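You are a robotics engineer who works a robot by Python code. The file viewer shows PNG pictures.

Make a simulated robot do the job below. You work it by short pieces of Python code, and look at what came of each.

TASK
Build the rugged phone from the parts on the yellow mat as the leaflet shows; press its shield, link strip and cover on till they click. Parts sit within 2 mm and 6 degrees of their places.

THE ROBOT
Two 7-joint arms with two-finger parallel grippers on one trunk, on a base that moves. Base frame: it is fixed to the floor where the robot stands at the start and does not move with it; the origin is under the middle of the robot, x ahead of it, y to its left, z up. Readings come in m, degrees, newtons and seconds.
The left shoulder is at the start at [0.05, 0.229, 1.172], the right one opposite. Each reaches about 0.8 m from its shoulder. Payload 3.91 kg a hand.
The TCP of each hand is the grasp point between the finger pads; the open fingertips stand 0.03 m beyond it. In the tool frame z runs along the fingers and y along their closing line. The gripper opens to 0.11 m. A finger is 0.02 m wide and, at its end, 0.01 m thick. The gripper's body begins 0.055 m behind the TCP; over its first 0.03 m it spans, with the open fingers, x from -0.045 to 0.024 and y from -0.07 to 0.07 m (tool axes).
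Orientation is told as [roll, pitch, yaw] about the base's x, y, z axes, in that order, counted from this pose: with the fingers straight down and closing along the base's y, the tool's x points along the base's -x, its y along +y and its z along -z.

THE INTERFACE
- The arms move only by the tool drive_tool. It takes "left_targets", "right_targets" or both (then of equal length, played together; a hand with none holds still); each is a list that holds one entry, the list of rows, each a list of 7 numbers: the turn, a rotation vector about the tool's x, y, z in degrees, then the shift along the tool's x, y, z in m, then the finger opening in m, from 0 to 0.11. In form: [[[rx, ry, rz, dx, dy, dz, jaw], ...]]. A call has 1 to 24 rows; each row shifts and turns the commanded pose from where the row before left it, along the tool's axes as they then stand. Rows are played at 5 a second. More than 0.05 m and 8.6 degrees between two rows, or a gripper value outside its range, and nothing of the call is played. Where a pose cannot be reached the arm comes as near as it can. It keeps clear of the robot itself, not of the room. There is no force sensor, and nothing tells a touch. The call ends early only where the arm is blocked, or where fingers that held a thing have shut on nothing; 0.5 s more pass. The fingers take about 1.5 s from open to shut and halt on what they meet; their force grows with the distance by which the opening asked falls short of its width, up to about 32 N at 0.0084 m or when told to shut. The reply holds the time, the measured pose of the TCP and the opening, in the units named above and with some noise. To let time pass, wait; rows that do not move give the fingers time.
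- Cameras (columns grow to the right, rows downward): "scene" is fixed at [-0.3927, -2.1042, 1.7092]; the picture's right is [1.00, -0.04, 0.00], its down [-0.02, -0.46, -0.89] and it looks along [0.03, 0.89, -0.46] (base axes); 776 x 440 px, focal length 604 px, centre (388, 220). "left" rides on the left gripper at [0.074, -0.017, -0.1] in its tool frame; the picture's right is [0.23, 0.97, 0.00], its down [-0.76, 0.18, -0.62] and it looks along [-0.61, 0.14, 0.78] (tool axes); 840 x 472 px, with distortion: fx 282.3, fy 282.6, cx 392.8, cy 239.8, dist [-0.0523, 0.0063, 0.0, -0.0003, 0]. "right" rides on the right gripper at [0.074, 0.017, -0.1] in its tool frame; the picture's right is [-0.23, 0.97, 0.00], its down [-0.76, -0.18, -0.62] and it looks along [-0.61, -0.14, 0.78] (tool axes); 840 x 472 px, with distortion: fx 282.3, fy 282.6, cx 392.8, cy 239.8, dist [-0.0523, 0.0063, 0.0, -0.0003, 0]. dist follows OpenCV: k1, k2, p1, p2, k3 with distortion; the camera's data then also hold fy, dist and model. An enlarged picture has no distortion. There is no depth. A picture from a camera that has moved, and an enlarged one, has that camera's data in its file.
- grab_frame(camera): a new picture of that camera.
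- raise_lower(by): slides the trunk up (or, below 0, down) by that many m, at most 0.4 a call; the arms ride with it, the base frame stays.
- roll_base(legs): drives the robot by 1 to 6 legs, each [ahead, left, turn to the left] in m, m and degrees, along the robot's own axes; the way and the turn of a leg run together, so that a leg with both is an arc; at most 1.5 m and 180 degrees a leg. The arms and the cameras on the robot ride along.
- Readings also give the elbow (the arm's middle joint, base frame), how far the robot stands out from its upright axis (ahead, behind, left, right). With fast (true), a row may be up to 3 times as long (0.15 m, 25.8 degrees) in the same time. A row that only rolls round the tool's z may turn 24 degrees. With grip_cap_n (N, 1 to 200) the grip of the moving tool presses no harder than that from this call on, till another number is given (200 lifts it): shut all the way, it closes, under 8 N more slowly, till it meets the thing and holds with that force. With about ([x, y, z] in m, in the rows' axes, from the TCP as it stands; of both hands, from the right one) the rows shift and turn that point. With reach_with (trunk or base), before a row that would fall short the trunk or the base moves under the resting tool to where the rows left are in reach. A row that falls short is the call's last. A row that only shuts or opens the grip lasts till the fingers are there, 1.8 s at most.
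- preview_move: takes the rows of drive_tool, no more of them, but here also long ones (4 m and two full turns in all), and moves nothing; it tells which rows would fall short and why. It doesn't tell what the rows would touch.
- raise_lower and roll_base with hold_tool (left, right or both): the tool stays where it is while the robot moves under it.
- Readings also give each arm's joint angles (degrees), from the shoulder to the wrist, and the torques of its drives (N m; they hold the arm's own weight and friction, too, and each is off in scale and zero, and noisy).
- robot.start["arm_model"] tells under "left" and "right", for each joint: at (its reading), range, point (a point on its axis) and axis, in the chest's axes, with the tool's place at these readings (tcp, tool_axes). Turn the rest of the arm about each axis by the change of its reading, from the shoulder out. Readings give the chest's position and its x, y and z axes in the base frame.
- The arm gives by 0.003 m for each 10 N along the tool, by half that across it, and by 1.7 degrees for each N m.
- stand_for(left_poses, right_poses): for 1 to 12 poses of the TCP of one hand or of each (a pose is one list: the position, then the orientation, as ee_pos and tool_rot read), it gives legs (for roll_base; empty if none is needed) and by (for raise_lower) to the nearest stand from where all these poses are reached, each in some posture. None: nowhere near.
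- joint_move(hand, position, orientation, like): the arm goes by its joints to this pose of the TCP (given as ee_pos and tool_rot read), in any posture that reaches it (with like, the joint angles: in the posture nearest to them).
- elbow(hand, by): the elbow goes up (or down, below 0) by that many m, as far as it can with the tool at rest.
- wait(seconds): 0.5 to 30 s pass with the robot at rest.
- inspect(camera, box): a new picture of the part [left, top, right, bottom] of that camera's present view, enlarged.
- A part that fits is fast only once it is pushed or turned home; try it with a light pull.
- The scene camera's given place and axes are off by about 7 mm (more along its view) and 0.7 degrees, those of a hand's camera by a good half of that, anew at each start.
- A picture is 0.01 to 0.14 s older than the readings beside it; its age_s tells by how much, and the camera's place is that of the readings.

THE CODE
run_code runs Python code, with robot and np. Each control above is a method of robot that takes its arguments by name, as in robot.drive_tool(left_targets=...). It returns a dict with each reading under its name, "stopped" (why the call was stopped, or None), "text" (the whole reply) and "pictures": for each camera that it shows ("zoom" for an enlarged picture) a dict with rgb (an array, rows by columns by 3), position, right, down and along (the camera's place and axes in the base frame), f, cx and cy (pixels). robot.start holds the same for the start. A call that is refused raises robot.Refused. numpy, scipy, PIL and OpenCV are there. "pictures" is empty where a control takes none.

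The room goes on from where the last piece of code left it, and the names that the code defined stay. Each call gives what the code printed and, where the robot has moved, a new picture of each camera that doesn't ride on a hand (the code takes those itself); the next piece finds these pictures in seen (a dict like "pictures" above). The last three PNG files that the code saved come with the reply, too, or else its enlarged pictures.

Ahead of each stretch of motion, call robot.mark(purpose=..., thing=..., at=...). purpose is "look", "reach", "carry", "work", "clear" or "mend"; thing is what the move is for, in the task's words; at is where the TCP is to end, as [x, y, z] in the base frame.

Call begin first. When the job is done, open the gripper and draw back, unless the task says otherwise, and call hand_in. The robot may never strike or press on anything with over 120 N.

Request:
begin()

```text
The code runs in /workdir/runs/start0.
clock: 0.0
left_ee_pos: [0.3074, 0.2813, 1.0918]
left_tool_rot: [-0.1, 0.1, 0.0]
left_width: 0.1101
left_joint angles: [-12.9, 118.1, 28.0, 132.2, -61.0, 81.1, -130.1]
left_joint torques: [5.01, 5.16, 6.26, -2.8, -0.04, 0.04, 0.01]
left_elbow: [0.104, 0.4979, 1.3204]
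right_ee_pos: [0.2872, -0.015, 1.1596]
right_tool_rot: [0.0, 0.0, 0.0]
right_width: 0.1099
right_joint angles: [117.5, 19.0, -80.9, 113.8, 121.2, -95.1, 98.3]
right_joint torques: [12.67, 0.46, 6.55, -3.09, 0.05, 0.01, -0.01]
right_elbow: [0.316, -0.3117, 1.317]
trunk travel left (down, up): [-0.392, 0.111]
robot x, y, heading: [0.0032, 0.0026, 0.0]
stands out: [0.379, 0.295, 0.571, 0.367]
chest position: [0.0008, 0.0002, 1.171]
chest axes: [[1.0, 0.0, 0.0], [0.0, 1.0, 0.0], [0.0, 0.0, 1.0]]
at 0 s; pictures: scene
```

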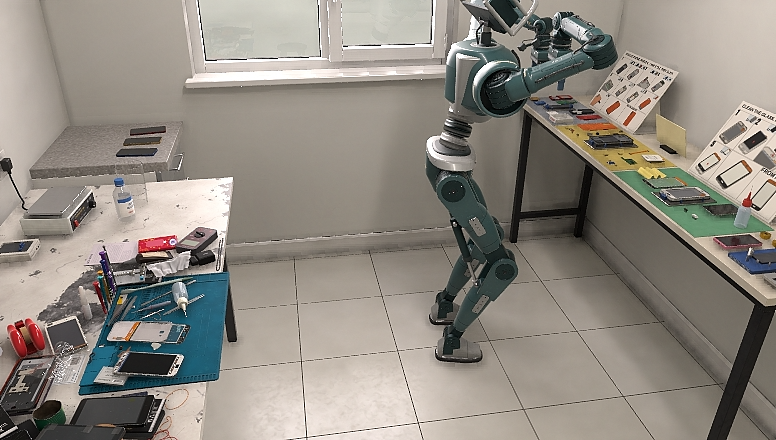

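```python
from PIL import Image
import cv2
def save(p,name):
    Image.fromarray(p['rgb']).save(name)
print(robot.start.keys())
print(robot.start['arm_model'])
r=robot.inspect(camera='scene',box=[560,40,700,180]); save(r['pictures']['zoom'],'a.png'); print(r['text'])
r=robot.grab_frame(camera='left'); save(r['pictures']['left'],'b.png'); print(r['text'], {k:v for k,v in r['pictures']['left'].items() if k!='rgb'})
r=robot.grab_frame(camera='right'); save(r['pictures']['right'],'c.png')
```

```text
dict_keys(['stopped', 'text', 'clock', 'left_ee_pos', 'left_tool_rot', 'left_width', 'left_joint angles', 'left_joint torques', 'left_elbow', 'right_ee_pos', 'right_tool_rot', 'right_width', 'right_joint angles', 'right_joint torques', 'right_elbow', 'trunk travel left (down, up)', 'robot x, y, heading', 'stands out', 'chest position', 'chest axes', 'pictures', 'arm_model'])
{'left': {'at': [-12.89, 118.07, 27.96, 132.18, -61.02, 81.06, -130.11], 'range': [[-66.0, 170.0], [-23.0, 147.0], [-147.0, 147.0], [2.0, 144.0], [-164.0, 164.0], [-115.0, 115.0], [-172.0, 172.0]], 'point': [[0.05, 0.1646, 0.0], [0.05, 0.229, 0.0], [0.0598, 0.3111, 0.0427], [0.1016, 0.4981, 0.1463], [0.177, 0.4357, 0.141], [0.3068, 0.2814, 0.1093], [0.3068, 0.2814, 0.0543]], 'axis': [[0.0, -1.0, 0.0], [0.9748, 0.0, -0.2232], [-0.105, -0.8824, -0.4587], [0.2832, 0.4156, -0.8643], [-0.636, 0.756, 0.1552], [0.7652, 0.6438, -0.0003], [0.0001, 0.0004, 1.0]], 'slides': [False, False, False, False, False, False, False], 'tcp': [0.3067, 0.2814, -0.0807], 'tool_axes': [[-1.0, 0.0006, 0.0001], [0.0006, 1.0, -0.0004], [-0.0001, -0.0004, -1.0]]}, 'right': {'at': [117.47, 19.04, -80.89, 113.84, 121.18, -95.05, 98.33], 'range': [[-66.0, 170.0], [-23.0, 147.0], [-147.0, 147.0], [2.0, 144.0], [-164.0, 164.0], [-115.0, 115.0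], [-172.0, 172.0]], 'point': [[0.05, -0.1646, 0.0], [0.05, -0.229, 0.0], [0.128, -0.2593, 0.0406], [0.3143, -0.3115, 0.141], [0.3175, -0.2153, 0.1597], [0.288, -0.0142, 0.1777], [0.288, -0.0142, 0.1227]], 'axis': [[0.0, -1.0, 0.0], [0.4613, 0.0, -0.8872], [0.8387, -0.3263, 0.436], [-0.5013, -0.1496, 0.8522], [-0.1443, 0.9856, 0.0881], [0.9894, 0.1449, 0.0], [0.0, 0.0001, -1.0]], 'slides': [False, False, False, False, False, False, False], 'tcp': [0.288, -0.0142, -0.0123], 'tool_axes': [[-1.0, 0.0, 0.0], [0.0, 1.0, 0.0001], [0.0, 0.0001, -1.0]]}}
3.14 times; it has an f, cx and cy of its own
taken {'position': array([0.2318, 0.2651, 1.1916]), 'right': array([-2.267e-01,  9.740e-01, -6.000e-04]), 'down': array([0.7619, 0.1778, 0.6229]), 'along': array([ 0.6067,  0.1407, -0.7824]), 'f': 282.3, 'cx': 392.8, 'cy': 239.8, 'fy': 282.6, 'dist': array([-0.0523,  0.0063,  0.    , -0.0003,  0.    ]), 'model': 'radial', 'age_s': 0.044}
at 0 s; pictures: a.png, b.png, c.png
```

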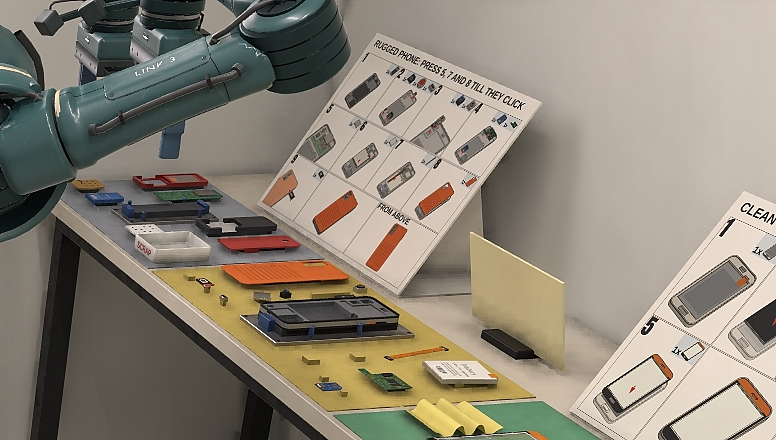

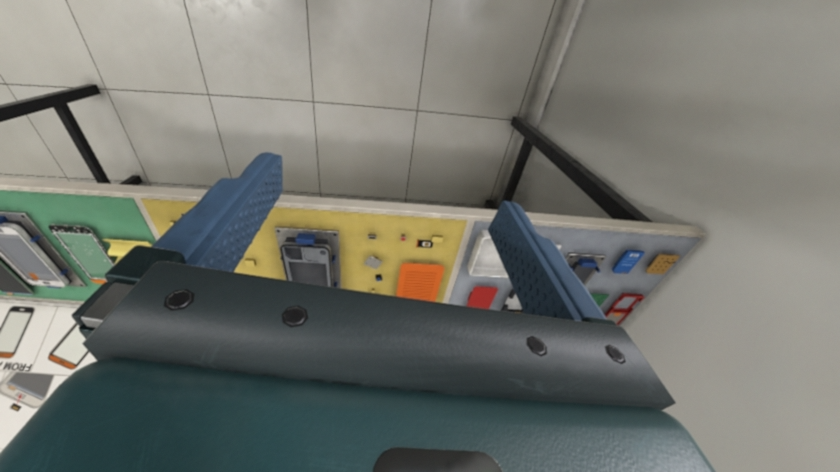

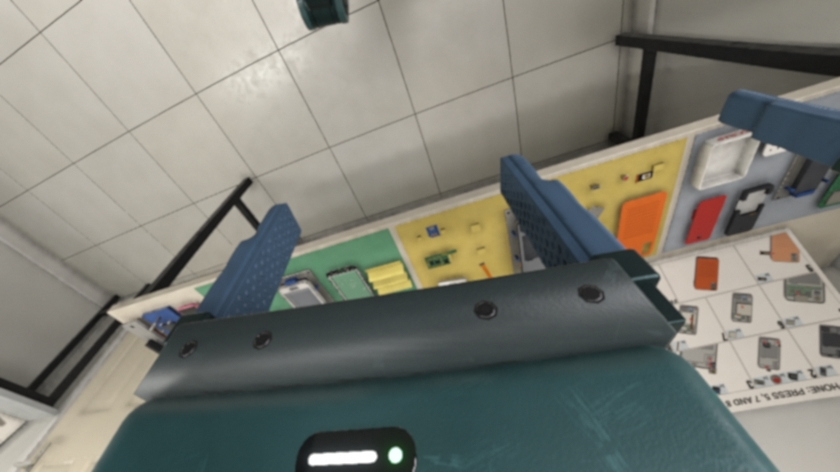

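```python
def insp(cam,box,name):
    r=robot.inspect(camera=cam,box=box); p=r['pictures']['zoom']; save(p,name); return p
p=insp('scene',[595,48,680,96],'a.png'); print({k:v for k,v in p.items() if k!='rgb'},p['rgb'].shape)
p=insp('scene',[585,86,670,134],'b.png')
p=insp('scene',[555,115,675,180],'c.png')
```

```text
{'position': array([-0.3927, -2.1042,  1.7092]), 'right': array([ 0.9994, -0.0357,  0.    ]), 'down': array([-0.0166, -0.4636, -0.8859]), 'along': array([ 0.0316,  0.8853, -0.4639]), 'f': 5518.2, 'cx': -1889.8, 'cy': 1571.2, 'age_s': 0.03} (440, 776, 3)
at 0 s; pictures: a.png, b.png, c.png
```

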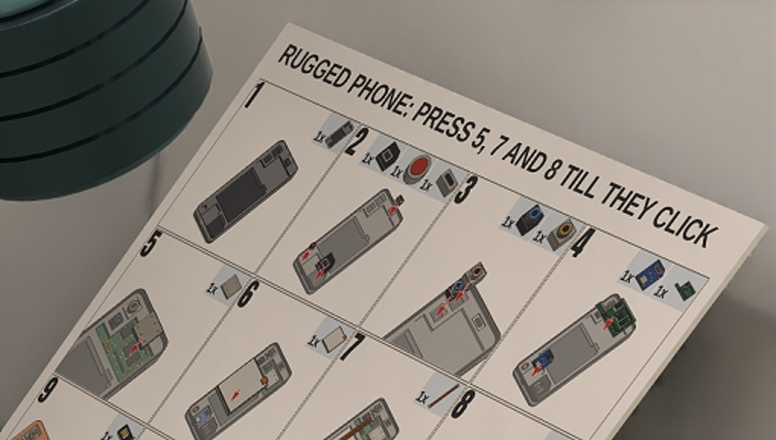

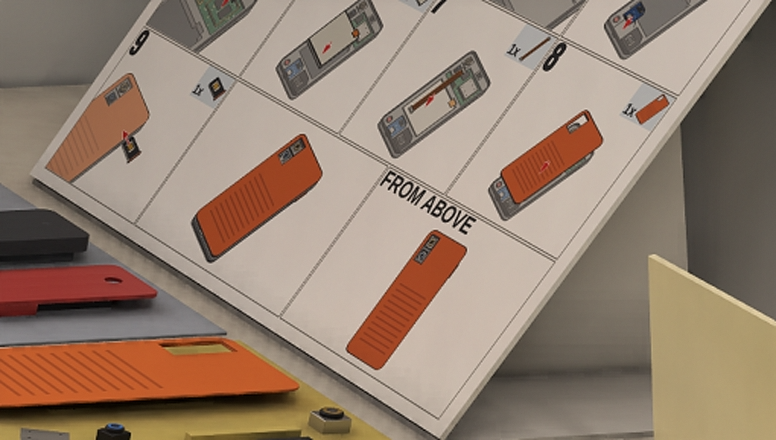

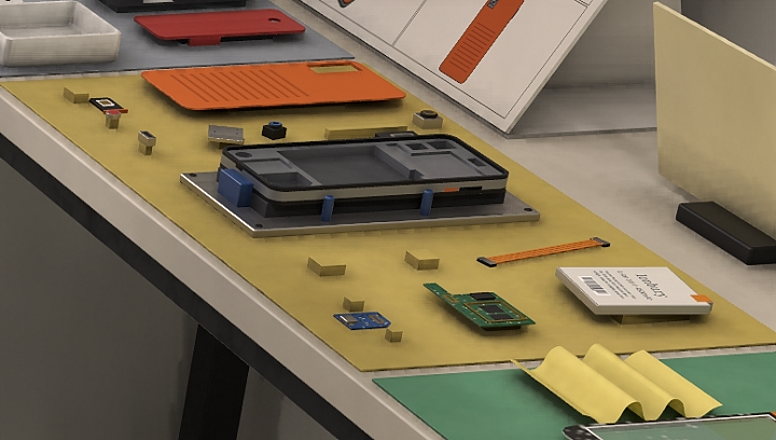

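```python
p=insp('right',[660,220,840,420],'a.png'); print({k:v for k,v in p.items() if k!='rgb'},p['rgb'].shape)
p=insp('right',[390,190,530,300],'b.png')
p=insp('left',[260,205,460,310],'c.png')
```

```text
{'position': array([0.215 , 0.0016, 1.26  ]), 'right': array([2.271e-01, 9.738e-01, 7.000e-04]), 'down': array([ 0.7613, -0.178 ,  0.6234]), 'along': array([ 0.6073, -0.1411, -0.7819]), 'f': 598.1, 'cx': -226.3, 'cy': 46.7, 'age_s': 0.025} (475, 840, 3)
at 0 s; pictures: a.png, b.png, c.png
```

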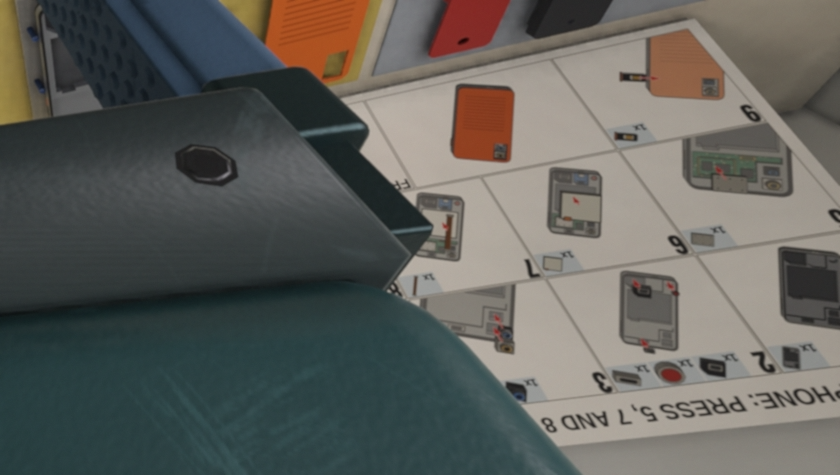

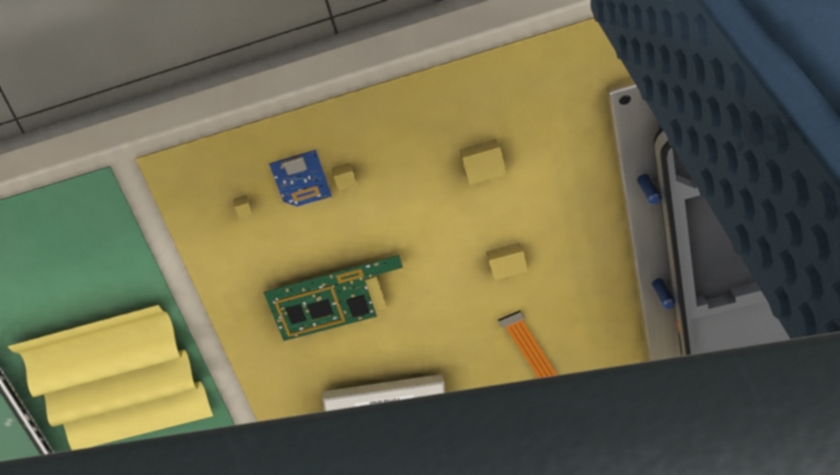

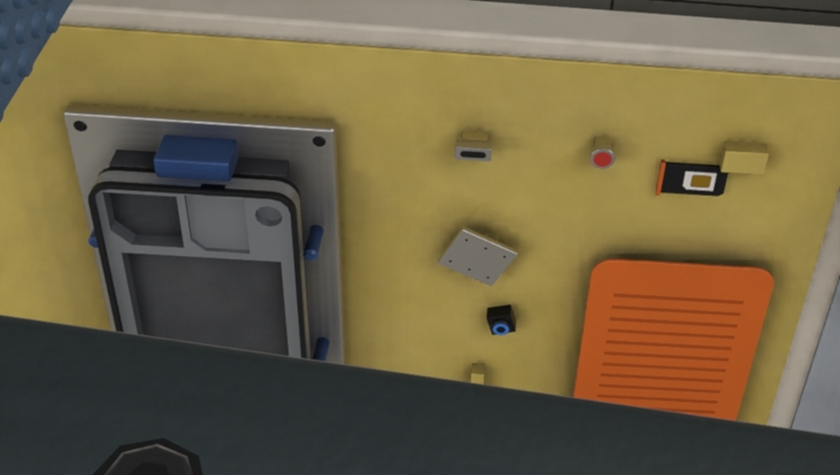

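```python
open('h.py','w').write('''
import numpy as np, cv2
from PIL import Image
from scipy.spatial.transform import Rotation as R
def ray(p,u,v):
    if 'dist' in p and p['dist'] is not None and np.any(p['dist']):
        K=np.array([[p['f'],0,p['cx']],[0,p['fy'],p['cy']],[0,0,1]])
        x,y=cv2.undistortPoints(np.array([[[u,v]]],float),K,np.array(p['dist']))[0,0]
    else:
        x=(u-p['cx'])/p['f']; y=(v-p['cy'])/p.get('fy',p['f'])
    d=np.array(p['along'])+x*np.array(p['right'])+y*np.array(p['down'])
    return np.array(p['position'],float), d/np.linalg.norm(d)
def onz(p,u,v,z):
    o,d=ray(p,u,v); return o+d*(z-o[2])/d[2]
def tri(obs):
    A=np.zeros((3,3));b=np.zeros(3);rs=[ray(*o) for o in obs]
    for o,d in rs:
        M=np.eye(3)-np.outer(d,d);A+=M;b+=M@o
    X=np.linalg.solve(A,b)
    return X,[float(np.linalg.norm(np.cross(X-o,d))) for o,d in rs]
def proj(p,X):
    X=np.asarray(X,float)-np.array(p['position'])
    x=X@np.array(p['right']);y=X@np.array(p['down']);z=X@np.array(p['along'])
    x=x/z;y=y/z
    if 'dist' in p and p['dist'] is not None and np.any(p['dist']):
        k1,k2,p1,p2,k3=p['dist'];r2=x*x+y*y;f=1+k1*r2+k2*r2*r2+k3*r2**3
        x,y=x*f+2*p1*x*y+p2*(r2+2*x*x),y*f+p1*(r2+2*y*y)+2*p2*x*y
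    return np.stack([p['cx']+p['f']*x,p['cy']+p.get('fy',p['f'])*y],-1)
''')
exec(open('h.py').read())
pa=insp('scene',[560,120,620,154],'a.png')
pb=insp('scene',[585,126,645,160],'b.png')
pc=insp('scene',[598,142,668,182],'c.png')
print({k:v for k,v in pc.items() if k!='rgb'})
```

```text
{'position': array([-0.3927, -2.1042,  1.7092]), 'right': array([ 0.9994, -0.0357,  0.    ]), 'down': array([-0.0166, -0.4636, -0.8859]), 'along': array([ 0.0316,  0.8853, -0.4639]), 'f': 6648.9, 'cx': -2307.0, 'cy': 858.0, 'age_s': 0.03}
at 0 s; pictures: a.png, b.png, c.png
```

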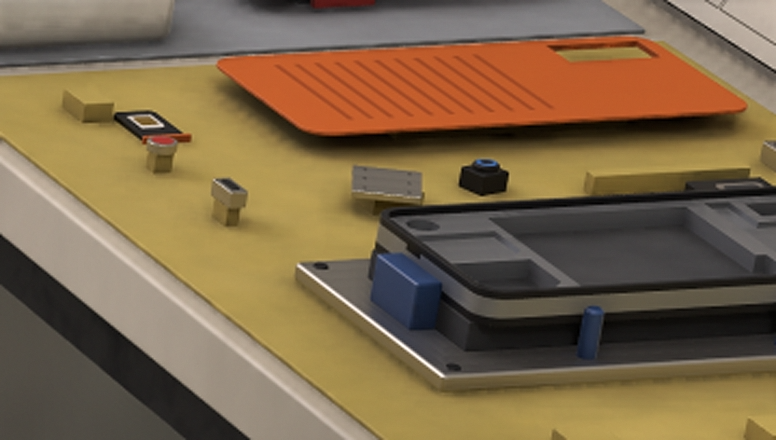

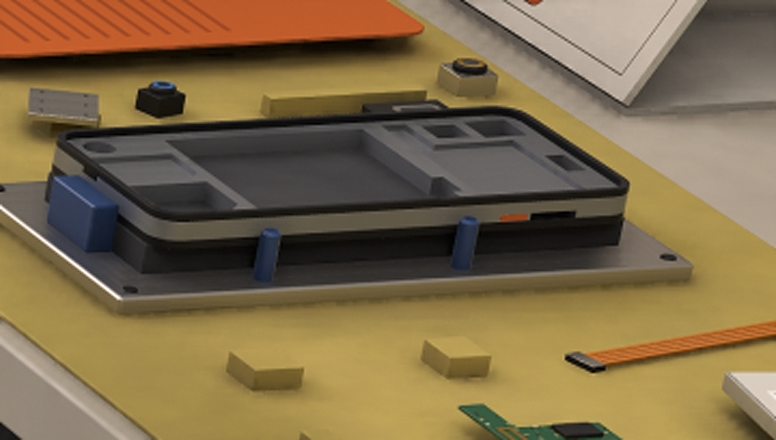

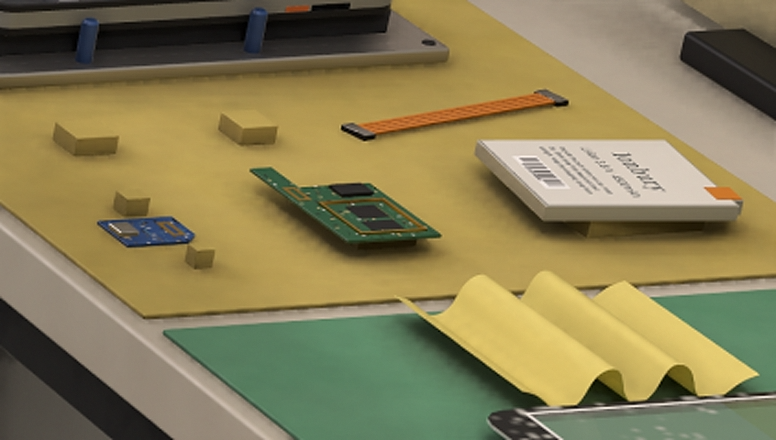

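```python
pl=insp('left',[260,205,460,310],'c.png')
pr=insp('right',[390,190,530,300],'b.png')
print(tri([(pl,79.5,125.5),(pa,453,367),(pr,624,100)]))
print(tri([(pl,79.5,125.5),(pr,624,100)]))
print(tri([(pl,318.5,141),(pa,321,265)]))
print(tri([(pr,137,158),(pc,145,317)]))
print(tri([(pl,602,158.5),(pa,161,141)]))
pr2=insp('right',[575,140,715,260],'a.png')
print(robot.preview_move.__doc__)
```

```text
(array([0.52509945, 0.1456613 , 0.83970765]), [0.004796695323200638, 0.0062518489982520435, 0.006745812580463861])
(array([0.53982622, 0.14477057, 0.82550481]), [0.0003207938535962159, 0.0003207938535962523])
(array([0.51004354, 0.23781685, 0.84087319]), [0.003351485025977584, 0.0033514850259772906])
(array([ 0.51117418, -0.06423315,  0.83303434]), [0.004294941157085462, 0.004294941157085508])
(array([0.48987989, 0.34226521, 0.84621228]), [0.0034105798469932836, 0.0034105798469932264])
None
at 0 s; pictures: c.png, b.png, a.png
```

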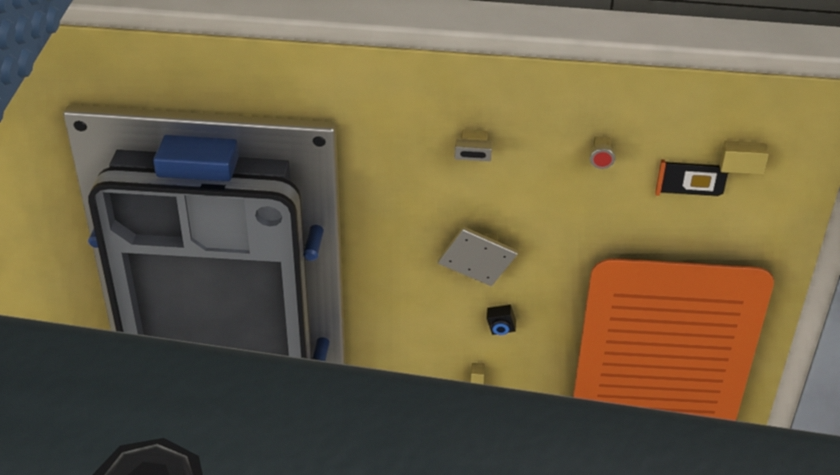

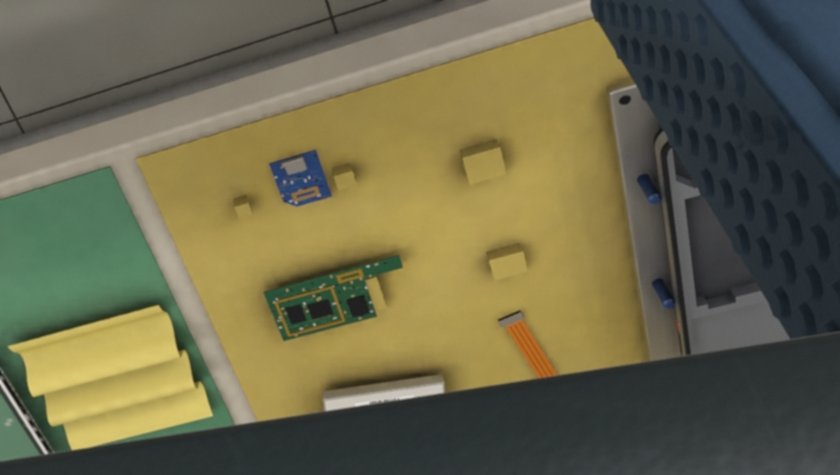

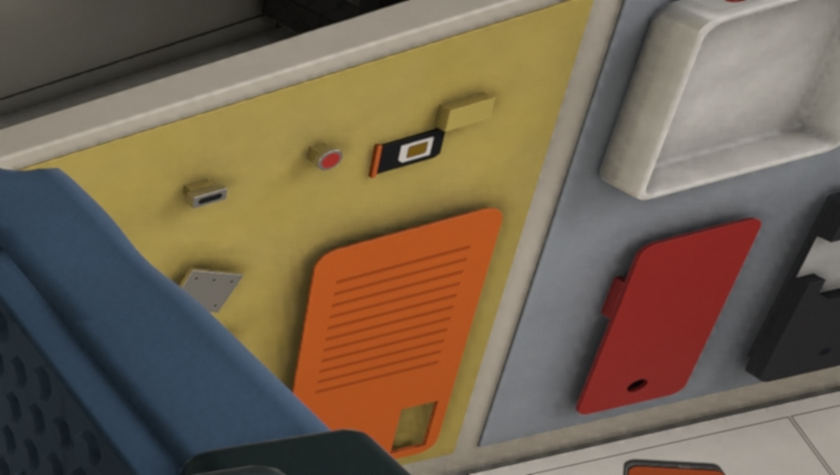

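```python
import time
t=time.time()
rs=[robot.grab_frame(camera='left') for i in range(20)]
print(time.time()-t, rs[0].keys())
P=np.array([r['pictures']['left']['position'] for r in rs]); A=np.array([r['pictures']['left']['along'] for r in rs])
print(P.mean(0),P.std(0),A.mean(0),A.std(0))
f1=insp('left',[215,140,325,230],'a.png')
f2=insp('left',[465,190,575,280],'b.png')
print(tri([(pl,602,158.5),(pr2,330,159)]))
print(tri([(pl,474,153.5),(pr2,209,198.5)]))
print(tri([(pl,700,181),(pr2,417,150)]))
```

```text
7.563238143920898 dict_keys(['stopped', 'text', 'taken', 'pictures'])
[0.2318 0.2651 1.1916] [1.38777878e-16 0.00000000e+00 2.22044605e-16] [ 0.6067  0.1407 -0.7824] [0.00000000e+00 0.00000000e+00 3.33066907e-16]
(array([0.51087566, 0.34729975, 0.8252227 ]), [0.0006275886474819369, 0.0006275886474817825])
(array([0.51835909, 0.29692402, 0.82732169]), [0.0006466435636150594, 0.000646643563614953])
(array([0.52097441, 0.39220531, 0.81573198]), [0.0011012970037258848, 0.0011012970037259432])
at 0 s; pictures: a.png, b.png
```

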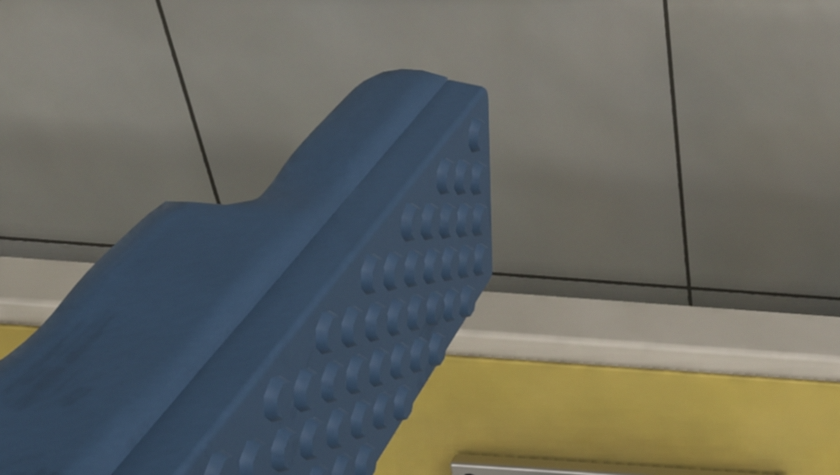

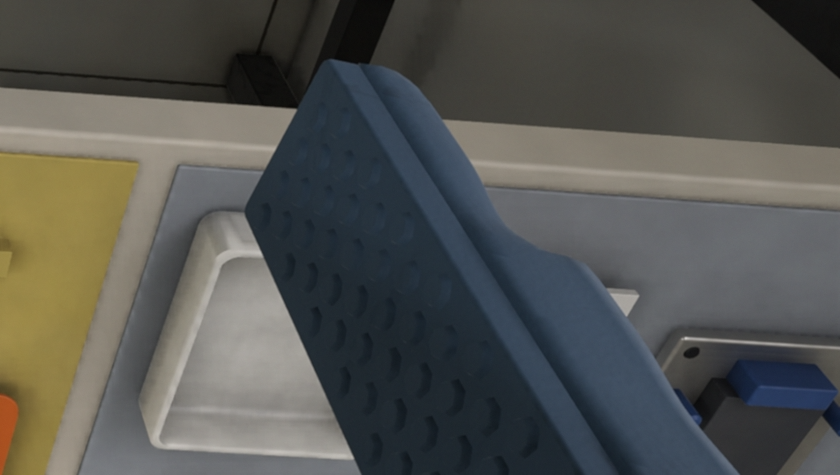

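```python
def mount(h):
    s=-1 if h=='left' else 1
    pos=np.array([0.074,s*0.017,-0.1])
    p=robot.start  # nominal axes
    al=np.array([-0.607,-s*0.1409,0.7821]); al/=np.linalg.norm(al)
    rt=np.array([-s*0.2265,0.974,0]); rt-=al*(rt@al); rt/=np.linalg.norm(rt)
    dn=np.cross(al,rt)
    return pos,np.stack([rt,dn,al],1)
def intool(p,h):
    pos,M=mount(h); q=dict(p); q.update(position=pos,right=M[:,0],down=M[:,1],along=M[:,2]); return q
print(mount('left'),mount('right'))
for f,y in((f1,-.055),(f2,.055)):
    print(f['f'],f['cx'],f['cy'])
    print(proj(intool(f,'left'),[[.01,y,.03],[-.01,y,.03]]))
def ony(p,u,v,y):
    o,d=ray(p,u,v); return o+d*(y-o[1])/d[1]
print(ony(intool(f1,'left'),488,90,-.055),ony(intool(f1,'left'),492,277,-.055))
print(ony(intool(f2,'left'),327,60,.055),ony(intool(f2,'left'),244,211,.055))
g1=insp('right',[235,190,345,280],'a.png')
g2=insp('right',[475,140,585,230],'b.png')
```

```text
(array([ 0.074, -0.017, -0.1  ]), array([[ 2.26351384e-01, -7.61780480e-01, -6.07005396e-01],
       [ 9.74045694e-01,  1.77149157e-01,  1.40901253e-01],
       [ 1.94670274e-04, -6.23144186e-01,  7.82106953e-01]])) (array([ 0.074,  0.017, -0.1  ]), array([[-2.26351384e-01, -7.61780480e-01, -6.07005396e-01],
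       [ 9.74045694e-01, -1.77149157e-01, -1.40901253e-01],
       [-1.94670274e-04, -6.23144186e-01,  7.82106953e-01]]))
1446.9 1062.2 524.6
[[511.18897952 107.27111834]
 [512.13378099 291.31272527]]
1454.5 -247.9 262.6
[[289.52423963  74.3517275 ]
 [209.00601803 224.50197517]]
[ 0.01449079 -0.055       0.02323506] [-0.00468512 -0.055       0.02357524]
[0.01489885 0.055      0.02482811] [-0.00411327  0.055       0.02479366]
at 0 s; pictures: a.png, b.png
```

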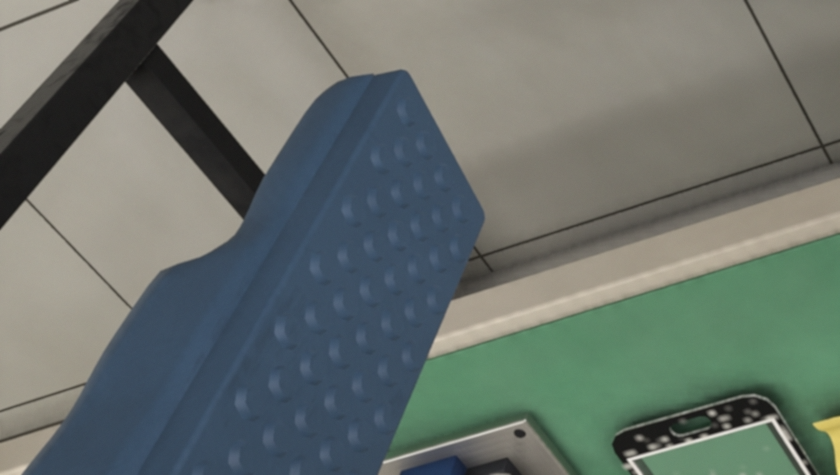

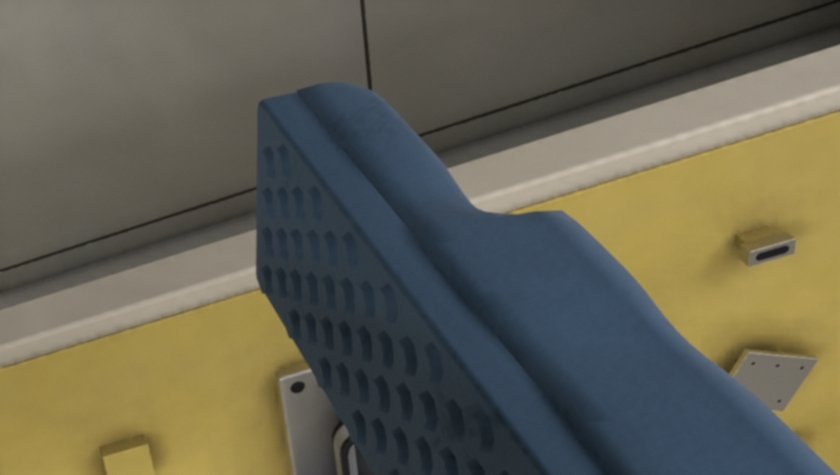

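```python
print(ony(intool(g1,'right'),408,69,-.055),ony(intool(g1,'right'),486,217,-.055))
print(ony(intool(g2,'right'),258,101,.055),ony(intool(g2,'right'),256,279,.055))
# scene correction by offset
off=np.array([0.5398,0.1448,0.8255])-onz(pa,453,367,0.8255); print(off)
print(onz(pa,161,141,.8252)+off, onz(pa,228,185,.8273)+off, onz(pa,145,122,.8157)+off)
for n,p,u,v,z in [('shield',pa,387,181,.826),('bluecam',pa,485,168,.823),('speaker',pb,405,107,.82),('goldcam',pb,467,70,.823),('cover',pa,480,85,.826),
 ('blue',pc,145,228,.817),('green',pc,360,207,.824),('bat',pc,605,172,.829),('strip1',pc,358,128,.818),('strip2',pc,552,95,.818),('slot',pb,552,215,.835),('ph_far_r',pb,630,185,.84),('ph_near_l',pb,55,135,.84)]:
    print(n,(onz(p,u,v,z)+off).round(3))
print(robot.stand_for(left_poses=[[0.52,0.39,0.85,0,0,0],[0.74,0.33,0.85,0,0,0],[0.72,0.17,0.86,0,0,0],[0.55,0.17,0.86,0,0,0],[0.66,0.38,0.95,0,0,0]],
  right_poses=[[0.53,-0.02,0.85,0,0,0],[0.72,0.0,0.85,0,0,0],[0.72,0.2,0.86,0,0,0],[0.55,0.2,0.86,0,0,0]]))
```

```text
[ 0.01149603 -0.055       0.02836146] [-0.00742    -0.055       0.02797649]
[0.01161414 0.055      0.02807549] [-0.00745776  0.055       0.02826852]
[ 0.00705062 -0.03596379  0.        ]
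[0.51351451 0.36029934 0.8252    ] [0.52024283 0.30999046 0.8273    ] [0.52367651 0.40684129 0.8157    ]
shield [0.576 0.316 0.826]
bluecam [0.617 0.336 0.823]
speaker [0.696 0.325 0.82 ]
goldcam [0.727 0.352 0.823]
cover [0.641 0.412 0.826]
blue [0.558 0.011 0.817]
green [0.633 0.011 0.824]
bat [0.727 0.028 0.829]
strip1 [0.669 0.101 0.818]
strip2 [0.754 0.131 0.818]
slot [0.687 0.181 0.835]
ph_far_r [0.716 0.194 0.84 ]
ph_near_l [0.548 0.247 0.84 ]
{'stopped': None, 'text': 'legs: [[0.3, 0.075, 0.0]]\nby: 0.0', 'legs': [[0.3, 0.075, 0.0]], 'by': 0.0, 'pictures': {}}
at 0 s; pictures: scene
```

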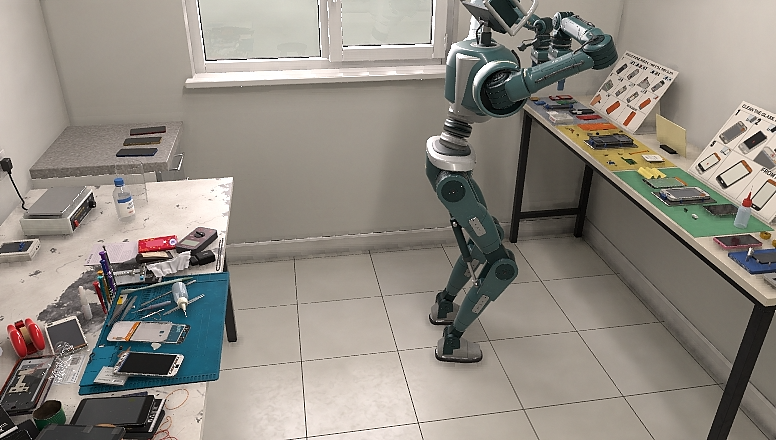

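```python
def avg_insp(cam,box,n=3):
    ps=[robot.inspect(camera=cam,box=box)['pictures']['zoom'] for i in range(n)]
    p=dict(ps[0]); p['rgb']=np.mean([q['rgb'] for q in ps],0).round().astype(np.uint8); return p
L1=avg_insp('scene',[585,46,695,108],4); L2=avg_insp('scene',[575,76,685,138],4)
def z2s(p,u,v): return np.array([(u-p['cx'])/p['f'],(v-p['cy'])/p['f']])
q1=dict(f=5518.2,cx=-1889.8,cy=1571.2)
q2=robot.inspect(camera='scene',box=[585,86,670,134])['pictures']['zoom']
cor=np.array([z2s(q1,289,22),z2s(q1,768,226),z2s(q2,440,438),z2s(q2,31,175)])
W,H=1600,1300
Hm=cv2.getPerspectiveTransform(np.float32([[0,0],[W,0],[W,H],[0,H]]),np.float32(cor))
def warp(p):
    K=np.array([[p['f'],0,p['cx']],[0,p['f'],p['cy']],[0,0,1]])
    return cv2.warpPerspective(p['rgb'],K@Hm,(W,H),flags=cv2.INTER_CUBIC|cv2.WARP_INVERSE_MAP)
a=warp(L1);b=warp(L2); a[650:]=b[650:]
Image.fromarray(a).save('a.png')
```

```text
at 0 s; pictures: a.png
```

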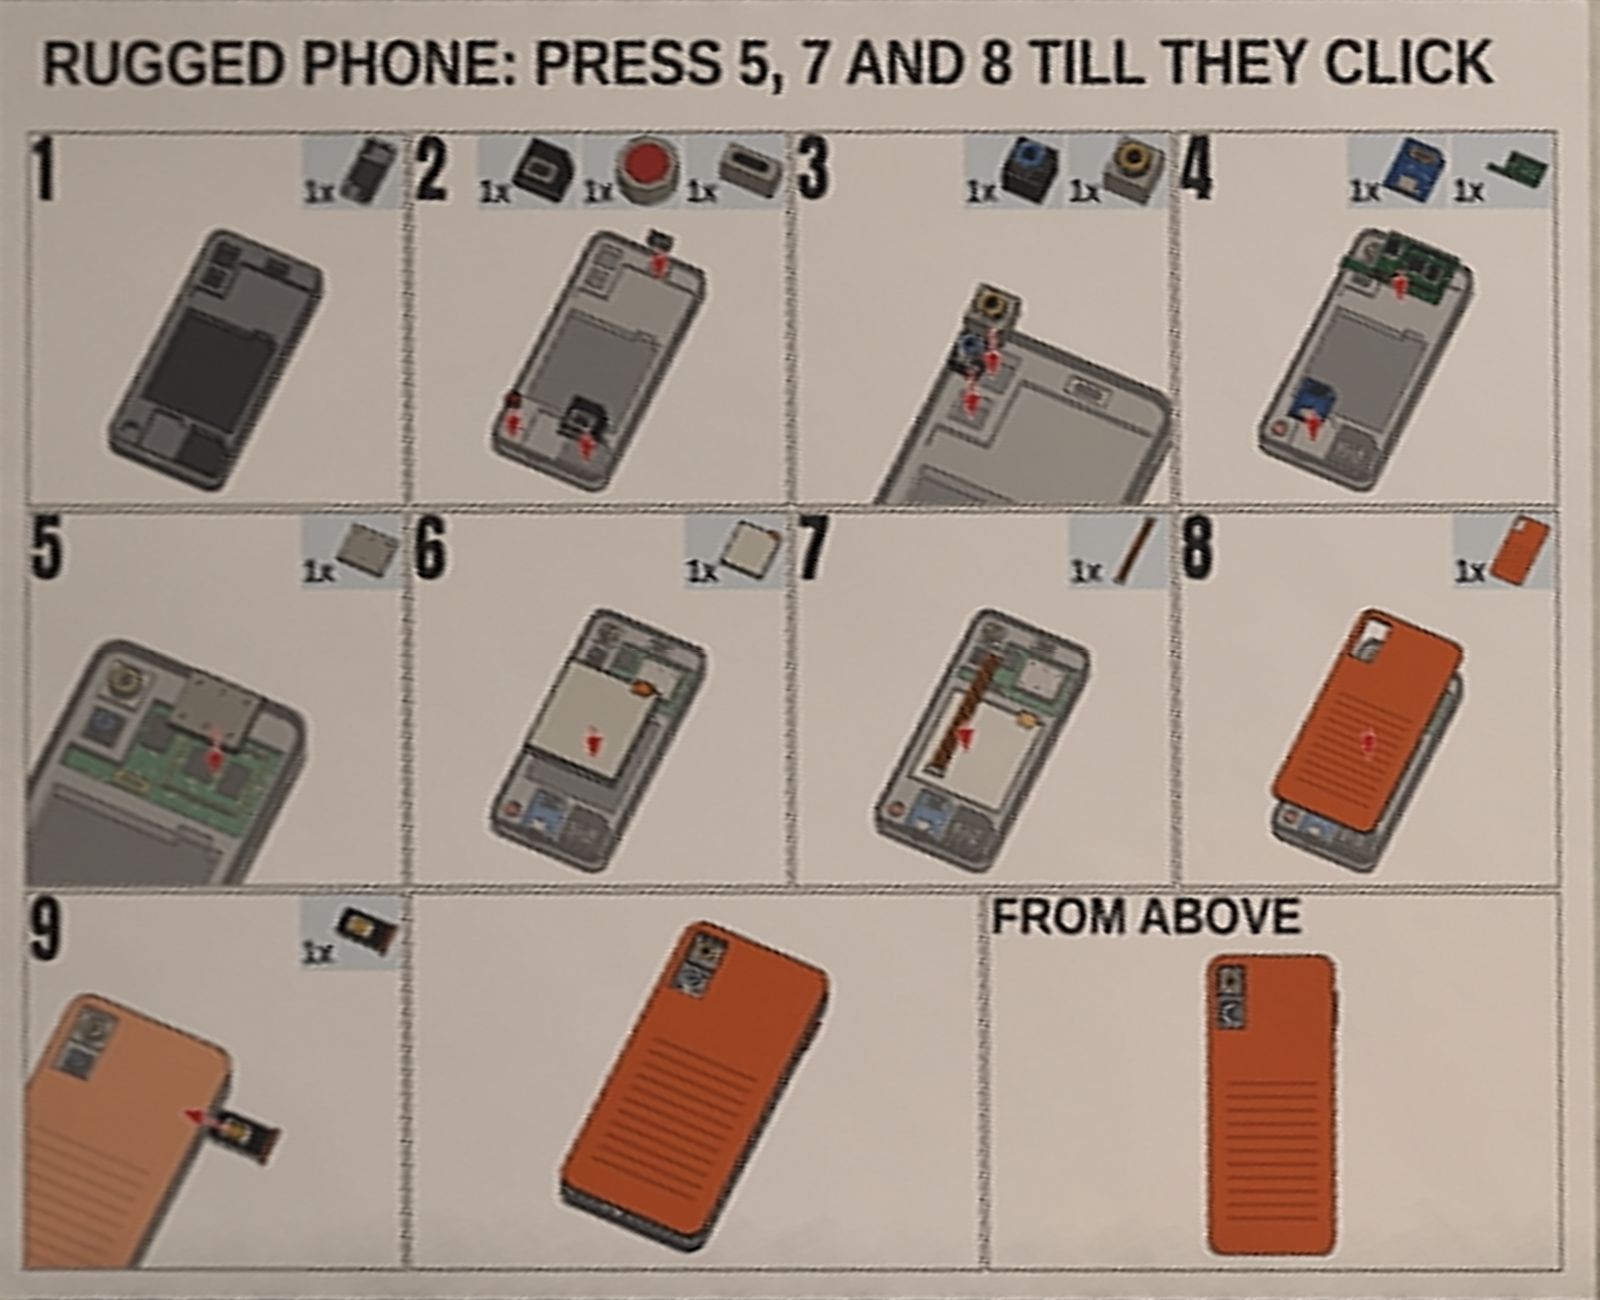

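```python
fl=robot.grab_frame(camera='left')['pictures']['left']; fr=robot.grab_frame(camera='right')['pictures']['right']
print('table edge',onz(pl,250,0,.815),onz(pl,838,43,.815),onz(pr,0,165,.815))
print('wall',onz(fl,550,10,0),onz(fl,520,110,0))
print('table end',onz(fl,705,232,.815))
sc=robot.start['pictures']['scene']
def ony_(p,u,v,y): return ony(p,u,v,y).round(3)
print('pelvis front',ony_(sc,475,160,0),'thigh',ony_(sc,478,185,-.1),'knee',ony_(sc,518,270,-.1),'chest',ony_(sc,492,115,0))
print('leaflet base',onz(pr2,840,360,.815), onz(fr,788,228,.815))
AM=robot.start['arm_model']
def fk(h,q,full=False):
    m=AM[h];T=np.eye(4);pts=[]
    for i in range(7):
        a=np.array(m['axis'][i]);a/=np.linalg.norm(a);p=np.array(m['point'][i])
        pts.append(T[:3,:3]@p+T[:3,3])
        Rm=R.from_rotvec(a*np.radians(q[i]-m['at'][i])).as_matrix()
        G=np.eye(4);G[:3,:3]=Rm;G[:3,3]=p-Rm@p;T=T@G
    pos=T[:3,:3]@np.array(m['tcp'])+T[:3,3];Rt=T[:3,:3]@np.array(m['tool_axes']).T
    return (pos,Rt,pts) if full else (pos,Rt)
R0=np.diag([-1.,1,-1])
def Rtool(rpy): return R.from_euler('xyz',rpy,degrees=True).as_matrix()@R0
from scipy.optimize import least_squares
def ik(h,pos,yaw,chest,q0=None):
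    m=AM[h];rg=np.array(m['range']);q0=np.array(m['at']) if q0 is None else q0
    Rt=Rtool([0,0,yaw])
    def f(q):
        p,Rr=fk(h,q);return np.r_[(p+chest-pos)*1000,np.degrees(R.from_matrix(Rr@Rt.T).as_rotvec())*3,(q-q0)*0.003]
    s=least_squares(f,np.clip(q0,rg[:,0]+1,rg[:,1]-1),bounds=(rg[:,0],rg[:,1]))
    return s.x.round(0),round(np.abs(s.fun[:6]).max(),1)
ch=np.array([0.24,0.19,1.171])
for h,pos,yaw in [('left',[.69,.31,.85],0),('left',[.69,.31,.85],90),('left',[.56,.17,.87],0),('left',[.56,.17,.87],90),('left',[.51,.35,.85],0),('left',[.52,.39,.85],90),('left',[.72,.34,.85],0),('left',[.70,.14,.86],90),('left',[.70,.2,.86],0),
 ('right',[.55,0,.85],0),('right',[.73,.03,.85],0),('right',[.69,.19,.87],0),('right',[.69,.19,.87],-90),('right',[.69,.19,.87],90),('right',[.56,.19,.87],90)]:
    print(h,pos,yaw,ik(h,np.array(pos),yaw,ch))
```

```text
table edge [0.47501407 0.20399661 0.815     ] [0.44330859 0.42281809 0.815     ] [ 0.51868349 -0.12998831  0.815     ]
wall [0.07071811 0.77184717 0.        ] [0.39199324 0.82587789 0.        ]
table end [0.3808282  0.86814769 0.815     ]
pelvis front [0.01  0.    0.855] thigh [ 0.008 -0.1    0.797] knee [ 0.193 -0.1    0.426] chest [0.06 0.   1.03]
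leaflet base [0.70780288 0.65509487 0.815     ] [0.72174637 0.75204783 0.815     ]
left [0.69, 0.31, 0.85] 0 (array([ -66.,  147.,   39.,  111.,  -83.,   37., -113.]), np.float64(34.4))
left [0.69, 0.31, 0.85] 90 (array([-66., 147.,  39., 111., -83.,  37., -23.]), np.float64(34.4))
left [0.56, 0.17, 0.87] 0 (array([-66., 147.,  49., 131., -95.,  35., -86.]), np.float64(84.7))
left [0.56, 0.17, 0.87] 90 (array([-66., 147.,  49., 131., -95.,  35.,   4.]), np.float64(84.7))
left [0.51, 0.35, 0.85] 0 (array([ -66.,  147.,   32.,  138., -111.,   43.,  -77.]), np.float64(9.6))
left [0.52, 0.39, 0.85] 90 (array([ -66.,  143.,   29.,  136., -112.,   45.,    8.]), np.float64(0.0))
left [0.72, 0.34, 0.85] 0 (array([ -66.,  147.,   37.,  105.,  -78.,   37., -121.]), np.float64(31.0))
left [0.7, 0.14, 0.86] 90 (array([-66., 147.,  49., 117., -87.,  30., -13.]), np.float64(115.3))
left [0.7, 0.2, 0.86] 0 (array([ -66.,  147.,   46.,  115.,  -85.,   33., -106.]), np.float64(82.0))
right [0.55, 0, 0.85] 0 (array([  86.,   52., -116.,  130.,   69.,  -70.,   82.]), np.float64(0.0))
right [0.73, 0.03, 0.85] 0 (array([  87.,   33., -109.,   89.,   88.,  -69.,   57.]), np.float64(0.0))
right [0.69, 0.19, 0.87] 0 (array([  88.,   11., -108.,   86.,   90.,  -71.,   75.]), np.float64(0.0))
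right [0.69, 0.19, 0.87] -90 (array([  88.,   11., -108.,   86.,   90.,  -72.,  165.]), np.float64(0.0))
right [0.69, 0.19, 0.87] 90 (array([  88.,   11., -108.,   86.,   90.,  -71.,  -15.]), np.float64(0.0))
right [0.56, 0.19, 0.87] 90 (array([  92.,   12., -113.,  113.,   83.,  -68.,   12.]), np.float64(0.0))
at 0 s; pictures: none, as the robot has not moved
```

```python
for u,v in [(240,262),(400,250),(500,241),(575,236)]: print(onz(sc,u,v,0).round(3))
for u,v in [(186,84),(445,74)]: print(ony_(sc,u,v,0.7),ony_(sc,u,v,0.8))
ch=np.array([0.24,0.16,1.171])
for q0 in ([88,30,108,90,-88,-70,-60],[88,30,108,90,88,70,60]):
  for h,pos,yaw in [('left',[.69,.31,.85],0),('left',[.69,.31,.85],90),('left',[.69,.31,.95],-90),('left',[.56,.13,.87],0),('left',[.56,.13,.87],90),('left',[.53,.33,.85],0),('left',[.54,.37,.85],90),('left',[.74,.28,.85],0),('left',[.70,.10,.86],90),('left',[.70,.16,.86],0)]:
    q,e=ik(h,np.array(pos),yaw,ch,np.array(q0,float))
    print(h,pos,yaw,q,e,(fk(h,q,True)[2][3]+ch).round(2))
```

```text
[-1.09   0.699  0.   ]
[-0.222  0.795  0.   ]
[0.354 0.876 0.   ]
[0.801 0.919 0.   ]
[-1.229  0.7    0.968] [-1.259  0.8    0.942]
[-0.026  0.7    1.004] [-0.013  0.8    0.979]
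left [0.69, 0.31, 0.85] 0 [ 104.  -23.  147.   81. -115.  -63.  -41.] 44.3 [0.58 0.28 1.22]
left [0.69, 0.31, 0.85] 90 [ 104.  -23.  147.   81. -115.  -63.   49.] 44.3 [0.58 0.28 1.22]
left [0.69, 0.31, 0.95] -90 [ 119.  -23.  147.   87. -120.  -72. -130.] 50.6 [0.55 0.28 1.3 ]
left [0.56, 0.13, 0.87] 0 [  69.  -23.  147.    2. -134. -108.   23.] 132.4 [0.55 0.28 1.05]
left [0.56, 0.13, 0.87] 90 [  69.  -23.  147.    2. -134. -108.  113.] 132.4 [0.55 0.28 1.05]
left [0.53, 0.33, 0.85] 0 [ 110.  -23.  147.  130.  -78.  -63. -102.] 67.8 [0.57 0.28 1.25]
left [0.54, 0.37, 0.85] 90 [112. -23. 147. 129. -79. -56.  -9.] 48.7 [0.56 0.28 1.26]
left [0.74, 0.28, 0.85] 0 [  98.  -23.  147.   58. -128.  -68.  -18.] 40.7 [0.58 0.28 1.19]
left [0.7, 0.1, 0.86] 90 [  75.  -23.  147.    2. -136.  -92.  111.] 67.6 [0.57 0.28 1.08]
left [0.7, 0.16, 0.86] 0 [  75.  -23.  147.    2. -145.  -96.   22.] 68.2 [0.57 0.28 1.08]
left [0.69, 0.31, 0.85] 0 [104. -23. 147.  81.  65.  63. 139.] 44.3 [0.58 0.28 1.22]
left [0.69, 0.31, 0.85] 90 [107. -23. 147. 106. 105.  59. 172.] 66.1 [0.57 0.28 1.24]
left [0.69, 0.31, 0.95] -90 [119. -23. 147.  87.  60.  72.  50.] 50.6 [0.55 0.28 1.3 ]
left [0.56, 0.13, 0.87] 0 [ 68. -23. 147.   2.  47. 105. 172.] 120.5 [0.55 0.28 1.05]
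left [0.56, 0.13, 0.87] 90 [100. -23. 147. 112. 100.  88. 172.] 181.9 [0.58 0.28 1.2 ]
left [0.53, 0.33, 0.85] 0 [110. -23. 147. 130. 102.  63.  79.] 67.7 [0.57 0.28 1.25]
left [0.54, 0.37, 0.85] 90 [112. -23. 147. 129. 101.  56. 171.] 48.7 [0.56 0.28 1.26]
left [0.74, 0.28, 0.85] 0 [ 98. -23. 147.  58.  52.  68. 162.] 40.7 [0.58 0.28 1.19]
left [0.7, 0.1, 0.86] 90 [ 90. -23. 147.  75. 109.  76. 172.] 145.9 [0.58 0.28 1.15]
left [0.7, 0.16, 0.86] 0 [ 84. -23. 147.  25.  50.  87. 172.] 69.4 [0.58 0.28 1.12]
at 0 s; pictures: none, as the robot has not moved
```

```python
for q0 in ([88,30,-108,90,88,-70,-60],[88,30,-108,90,-88,70,60],[88,30,-108,90,-88,-70,60],[88,30,-108,90,88,70,60]):
  print(q0)
  for h,pos,yaw in [('left',[.69,.31,.85],0),('left',[.56,.17,.87],0),('left',[.51,.33,.85],0),('left',[.72,.34,.85],0),('left',[.70,.14,.86],0),('left',[.547,.44,1.09],0)]:
    q,e=ik(h,np.array(pos),yaw,ch,np.array(q0,float))
    print(h,pos,yaw,q,e,(fk(h,q,True)[2][3]+ch).round(2))
```

```text
[88, 30, -108, 90, 88, -70, -60]
left [0.69, 0.31, 0.85] 0 [  83.   36. -105.   99.   81.  -72.   64.] 0.0 [0.55 0.56 1.13]
left [0.56, 0.17, 0.87] 0 [ 74.  19. -96. 114.  72. -86.  97.] 0.0 [0.58 0.47 1.09]
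left [0.51, 0.33, 0.85] 0 [ 67.  53. -98. 137.  61. -82.  87.] 0.0 [0.48 0.62 1.09]
left [0.72, 0.34, 0.85] 0 [  85.   38. -107.   92.   85.  -70.   56.] 0.0 [0.54 0.56 1.14]
left [0.7, 0.14, 0.86] 0 [  84.    7. -105.   79.   87.  -74.   73.] 0.0 [0.6  0.41 1.13]
left [0.547, 0.44, 1.09] 0 [ 119.   75.  -97.  132.  110. -100.   59.] 0.0 [0.38 0.68 1.22]
[88, 30, -108, 90, -88, 70, 60]
left [0.69, 0.31, 0.85] 0 [ 104.   28. -147.   86.  -25.   39.  172.] 81.1 [0.56 0.52 1.22]
left [0.56, 0.17, 0.87] 0 [  98.   11. -119.  114.   86.  -61.  102.] 0.0 [0.6  0.43 1.2 ]
left [0.51, 0.33, 0.85] 0 [  99.   57. -147.  116.  -42.   26.  172.] 122.5 [0.47 0.64 1.18]
left [0.72, 0.34, 0.85] 0 [ 103.   28. -147.   78.  -27.   44.  172.] 69.2 [0.57 0.52 1.22]
left [0.7, 0.14, 0.86] 0 [ 108.    5. -147.   96.    9.    5.  172.] 101.9 [0.59 0.41 1.25]
left [0.547, 0.44, 1.09] 0 [ 151.   63. -147.  109.  -47.   87.  172.] 111.6 [0.38 0.66 1.29]
[88, 30, -108, 90, -88, -70, 60]
left [0.69, 0.31, 0.85] 0 [  49.   32.  -59.   99.   57. -100.   54.] 0.0 [0.5  0.54 1.  ]
left [0.56, 0.17, 0.87] 0 [  41.   13.  -64.  114.   47. -115.   80.] 0.0 [0.5  0.44 0.95]
left [0.51, 0.33, 0.85] 0 [  69.   53. -101.  137.   61.  -81.   87.] 0.0 [0.48 0.62 1.09]
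left [0.72, 0.34, 0.85] 0 [  48.   32.  -53.   92.   55. -100.   45.] 0.0 [0.5  0.54 1.  ]
left [0.7, 0.14, 0.86] 0 [  38.  -10.  -37.   79.   17. -115.   43.] 0.0 [0.49 0.32 0.94]
left [0.547, 0.44, 1.09] 0 [ 106.   74.  -82.  132.  109. -104.   60.] 0.0 [0.39 0.68 1.2 ]
[88, 30, -108, 90, 88, 70, 60]
left [0.69, 0.31, 0.85] 0 [ 111.   18. -147.   99.  112.  -40.   60.] 0.0 [0.57 0.47 1.26]
left [0.56, 0.17, 0.87] 0 [ 124.  -13. -144.  114.  117.  -26.   92.] 0.0 [0.55 0.31 1.33]
left [0.51, 0.33, 0.85] 0 [ 111.   31. -147.  137.   67.  -46.  106.] 0.0 [0.55 0.54 1.25]
left [0.72, 0.34, 0.85] 0 [ 109.   22. -146.   92.  114.  -44.   51.] 0.0 [0.57 0.49 1.25]
left [0.7, 0.14, 0.86] 0 [ 104.   -4. -134.   79.  118.  -51.   67.] 0.0 [0.59 0.35 1.23]
left [0.547, 0.44, 1.09] 0 [ -2. 142.   7. 132. 135. -60.  34.] 0.0 [0.32 0.58 1.42]
at 0 s; pictures: none, as the robot has not moved
```

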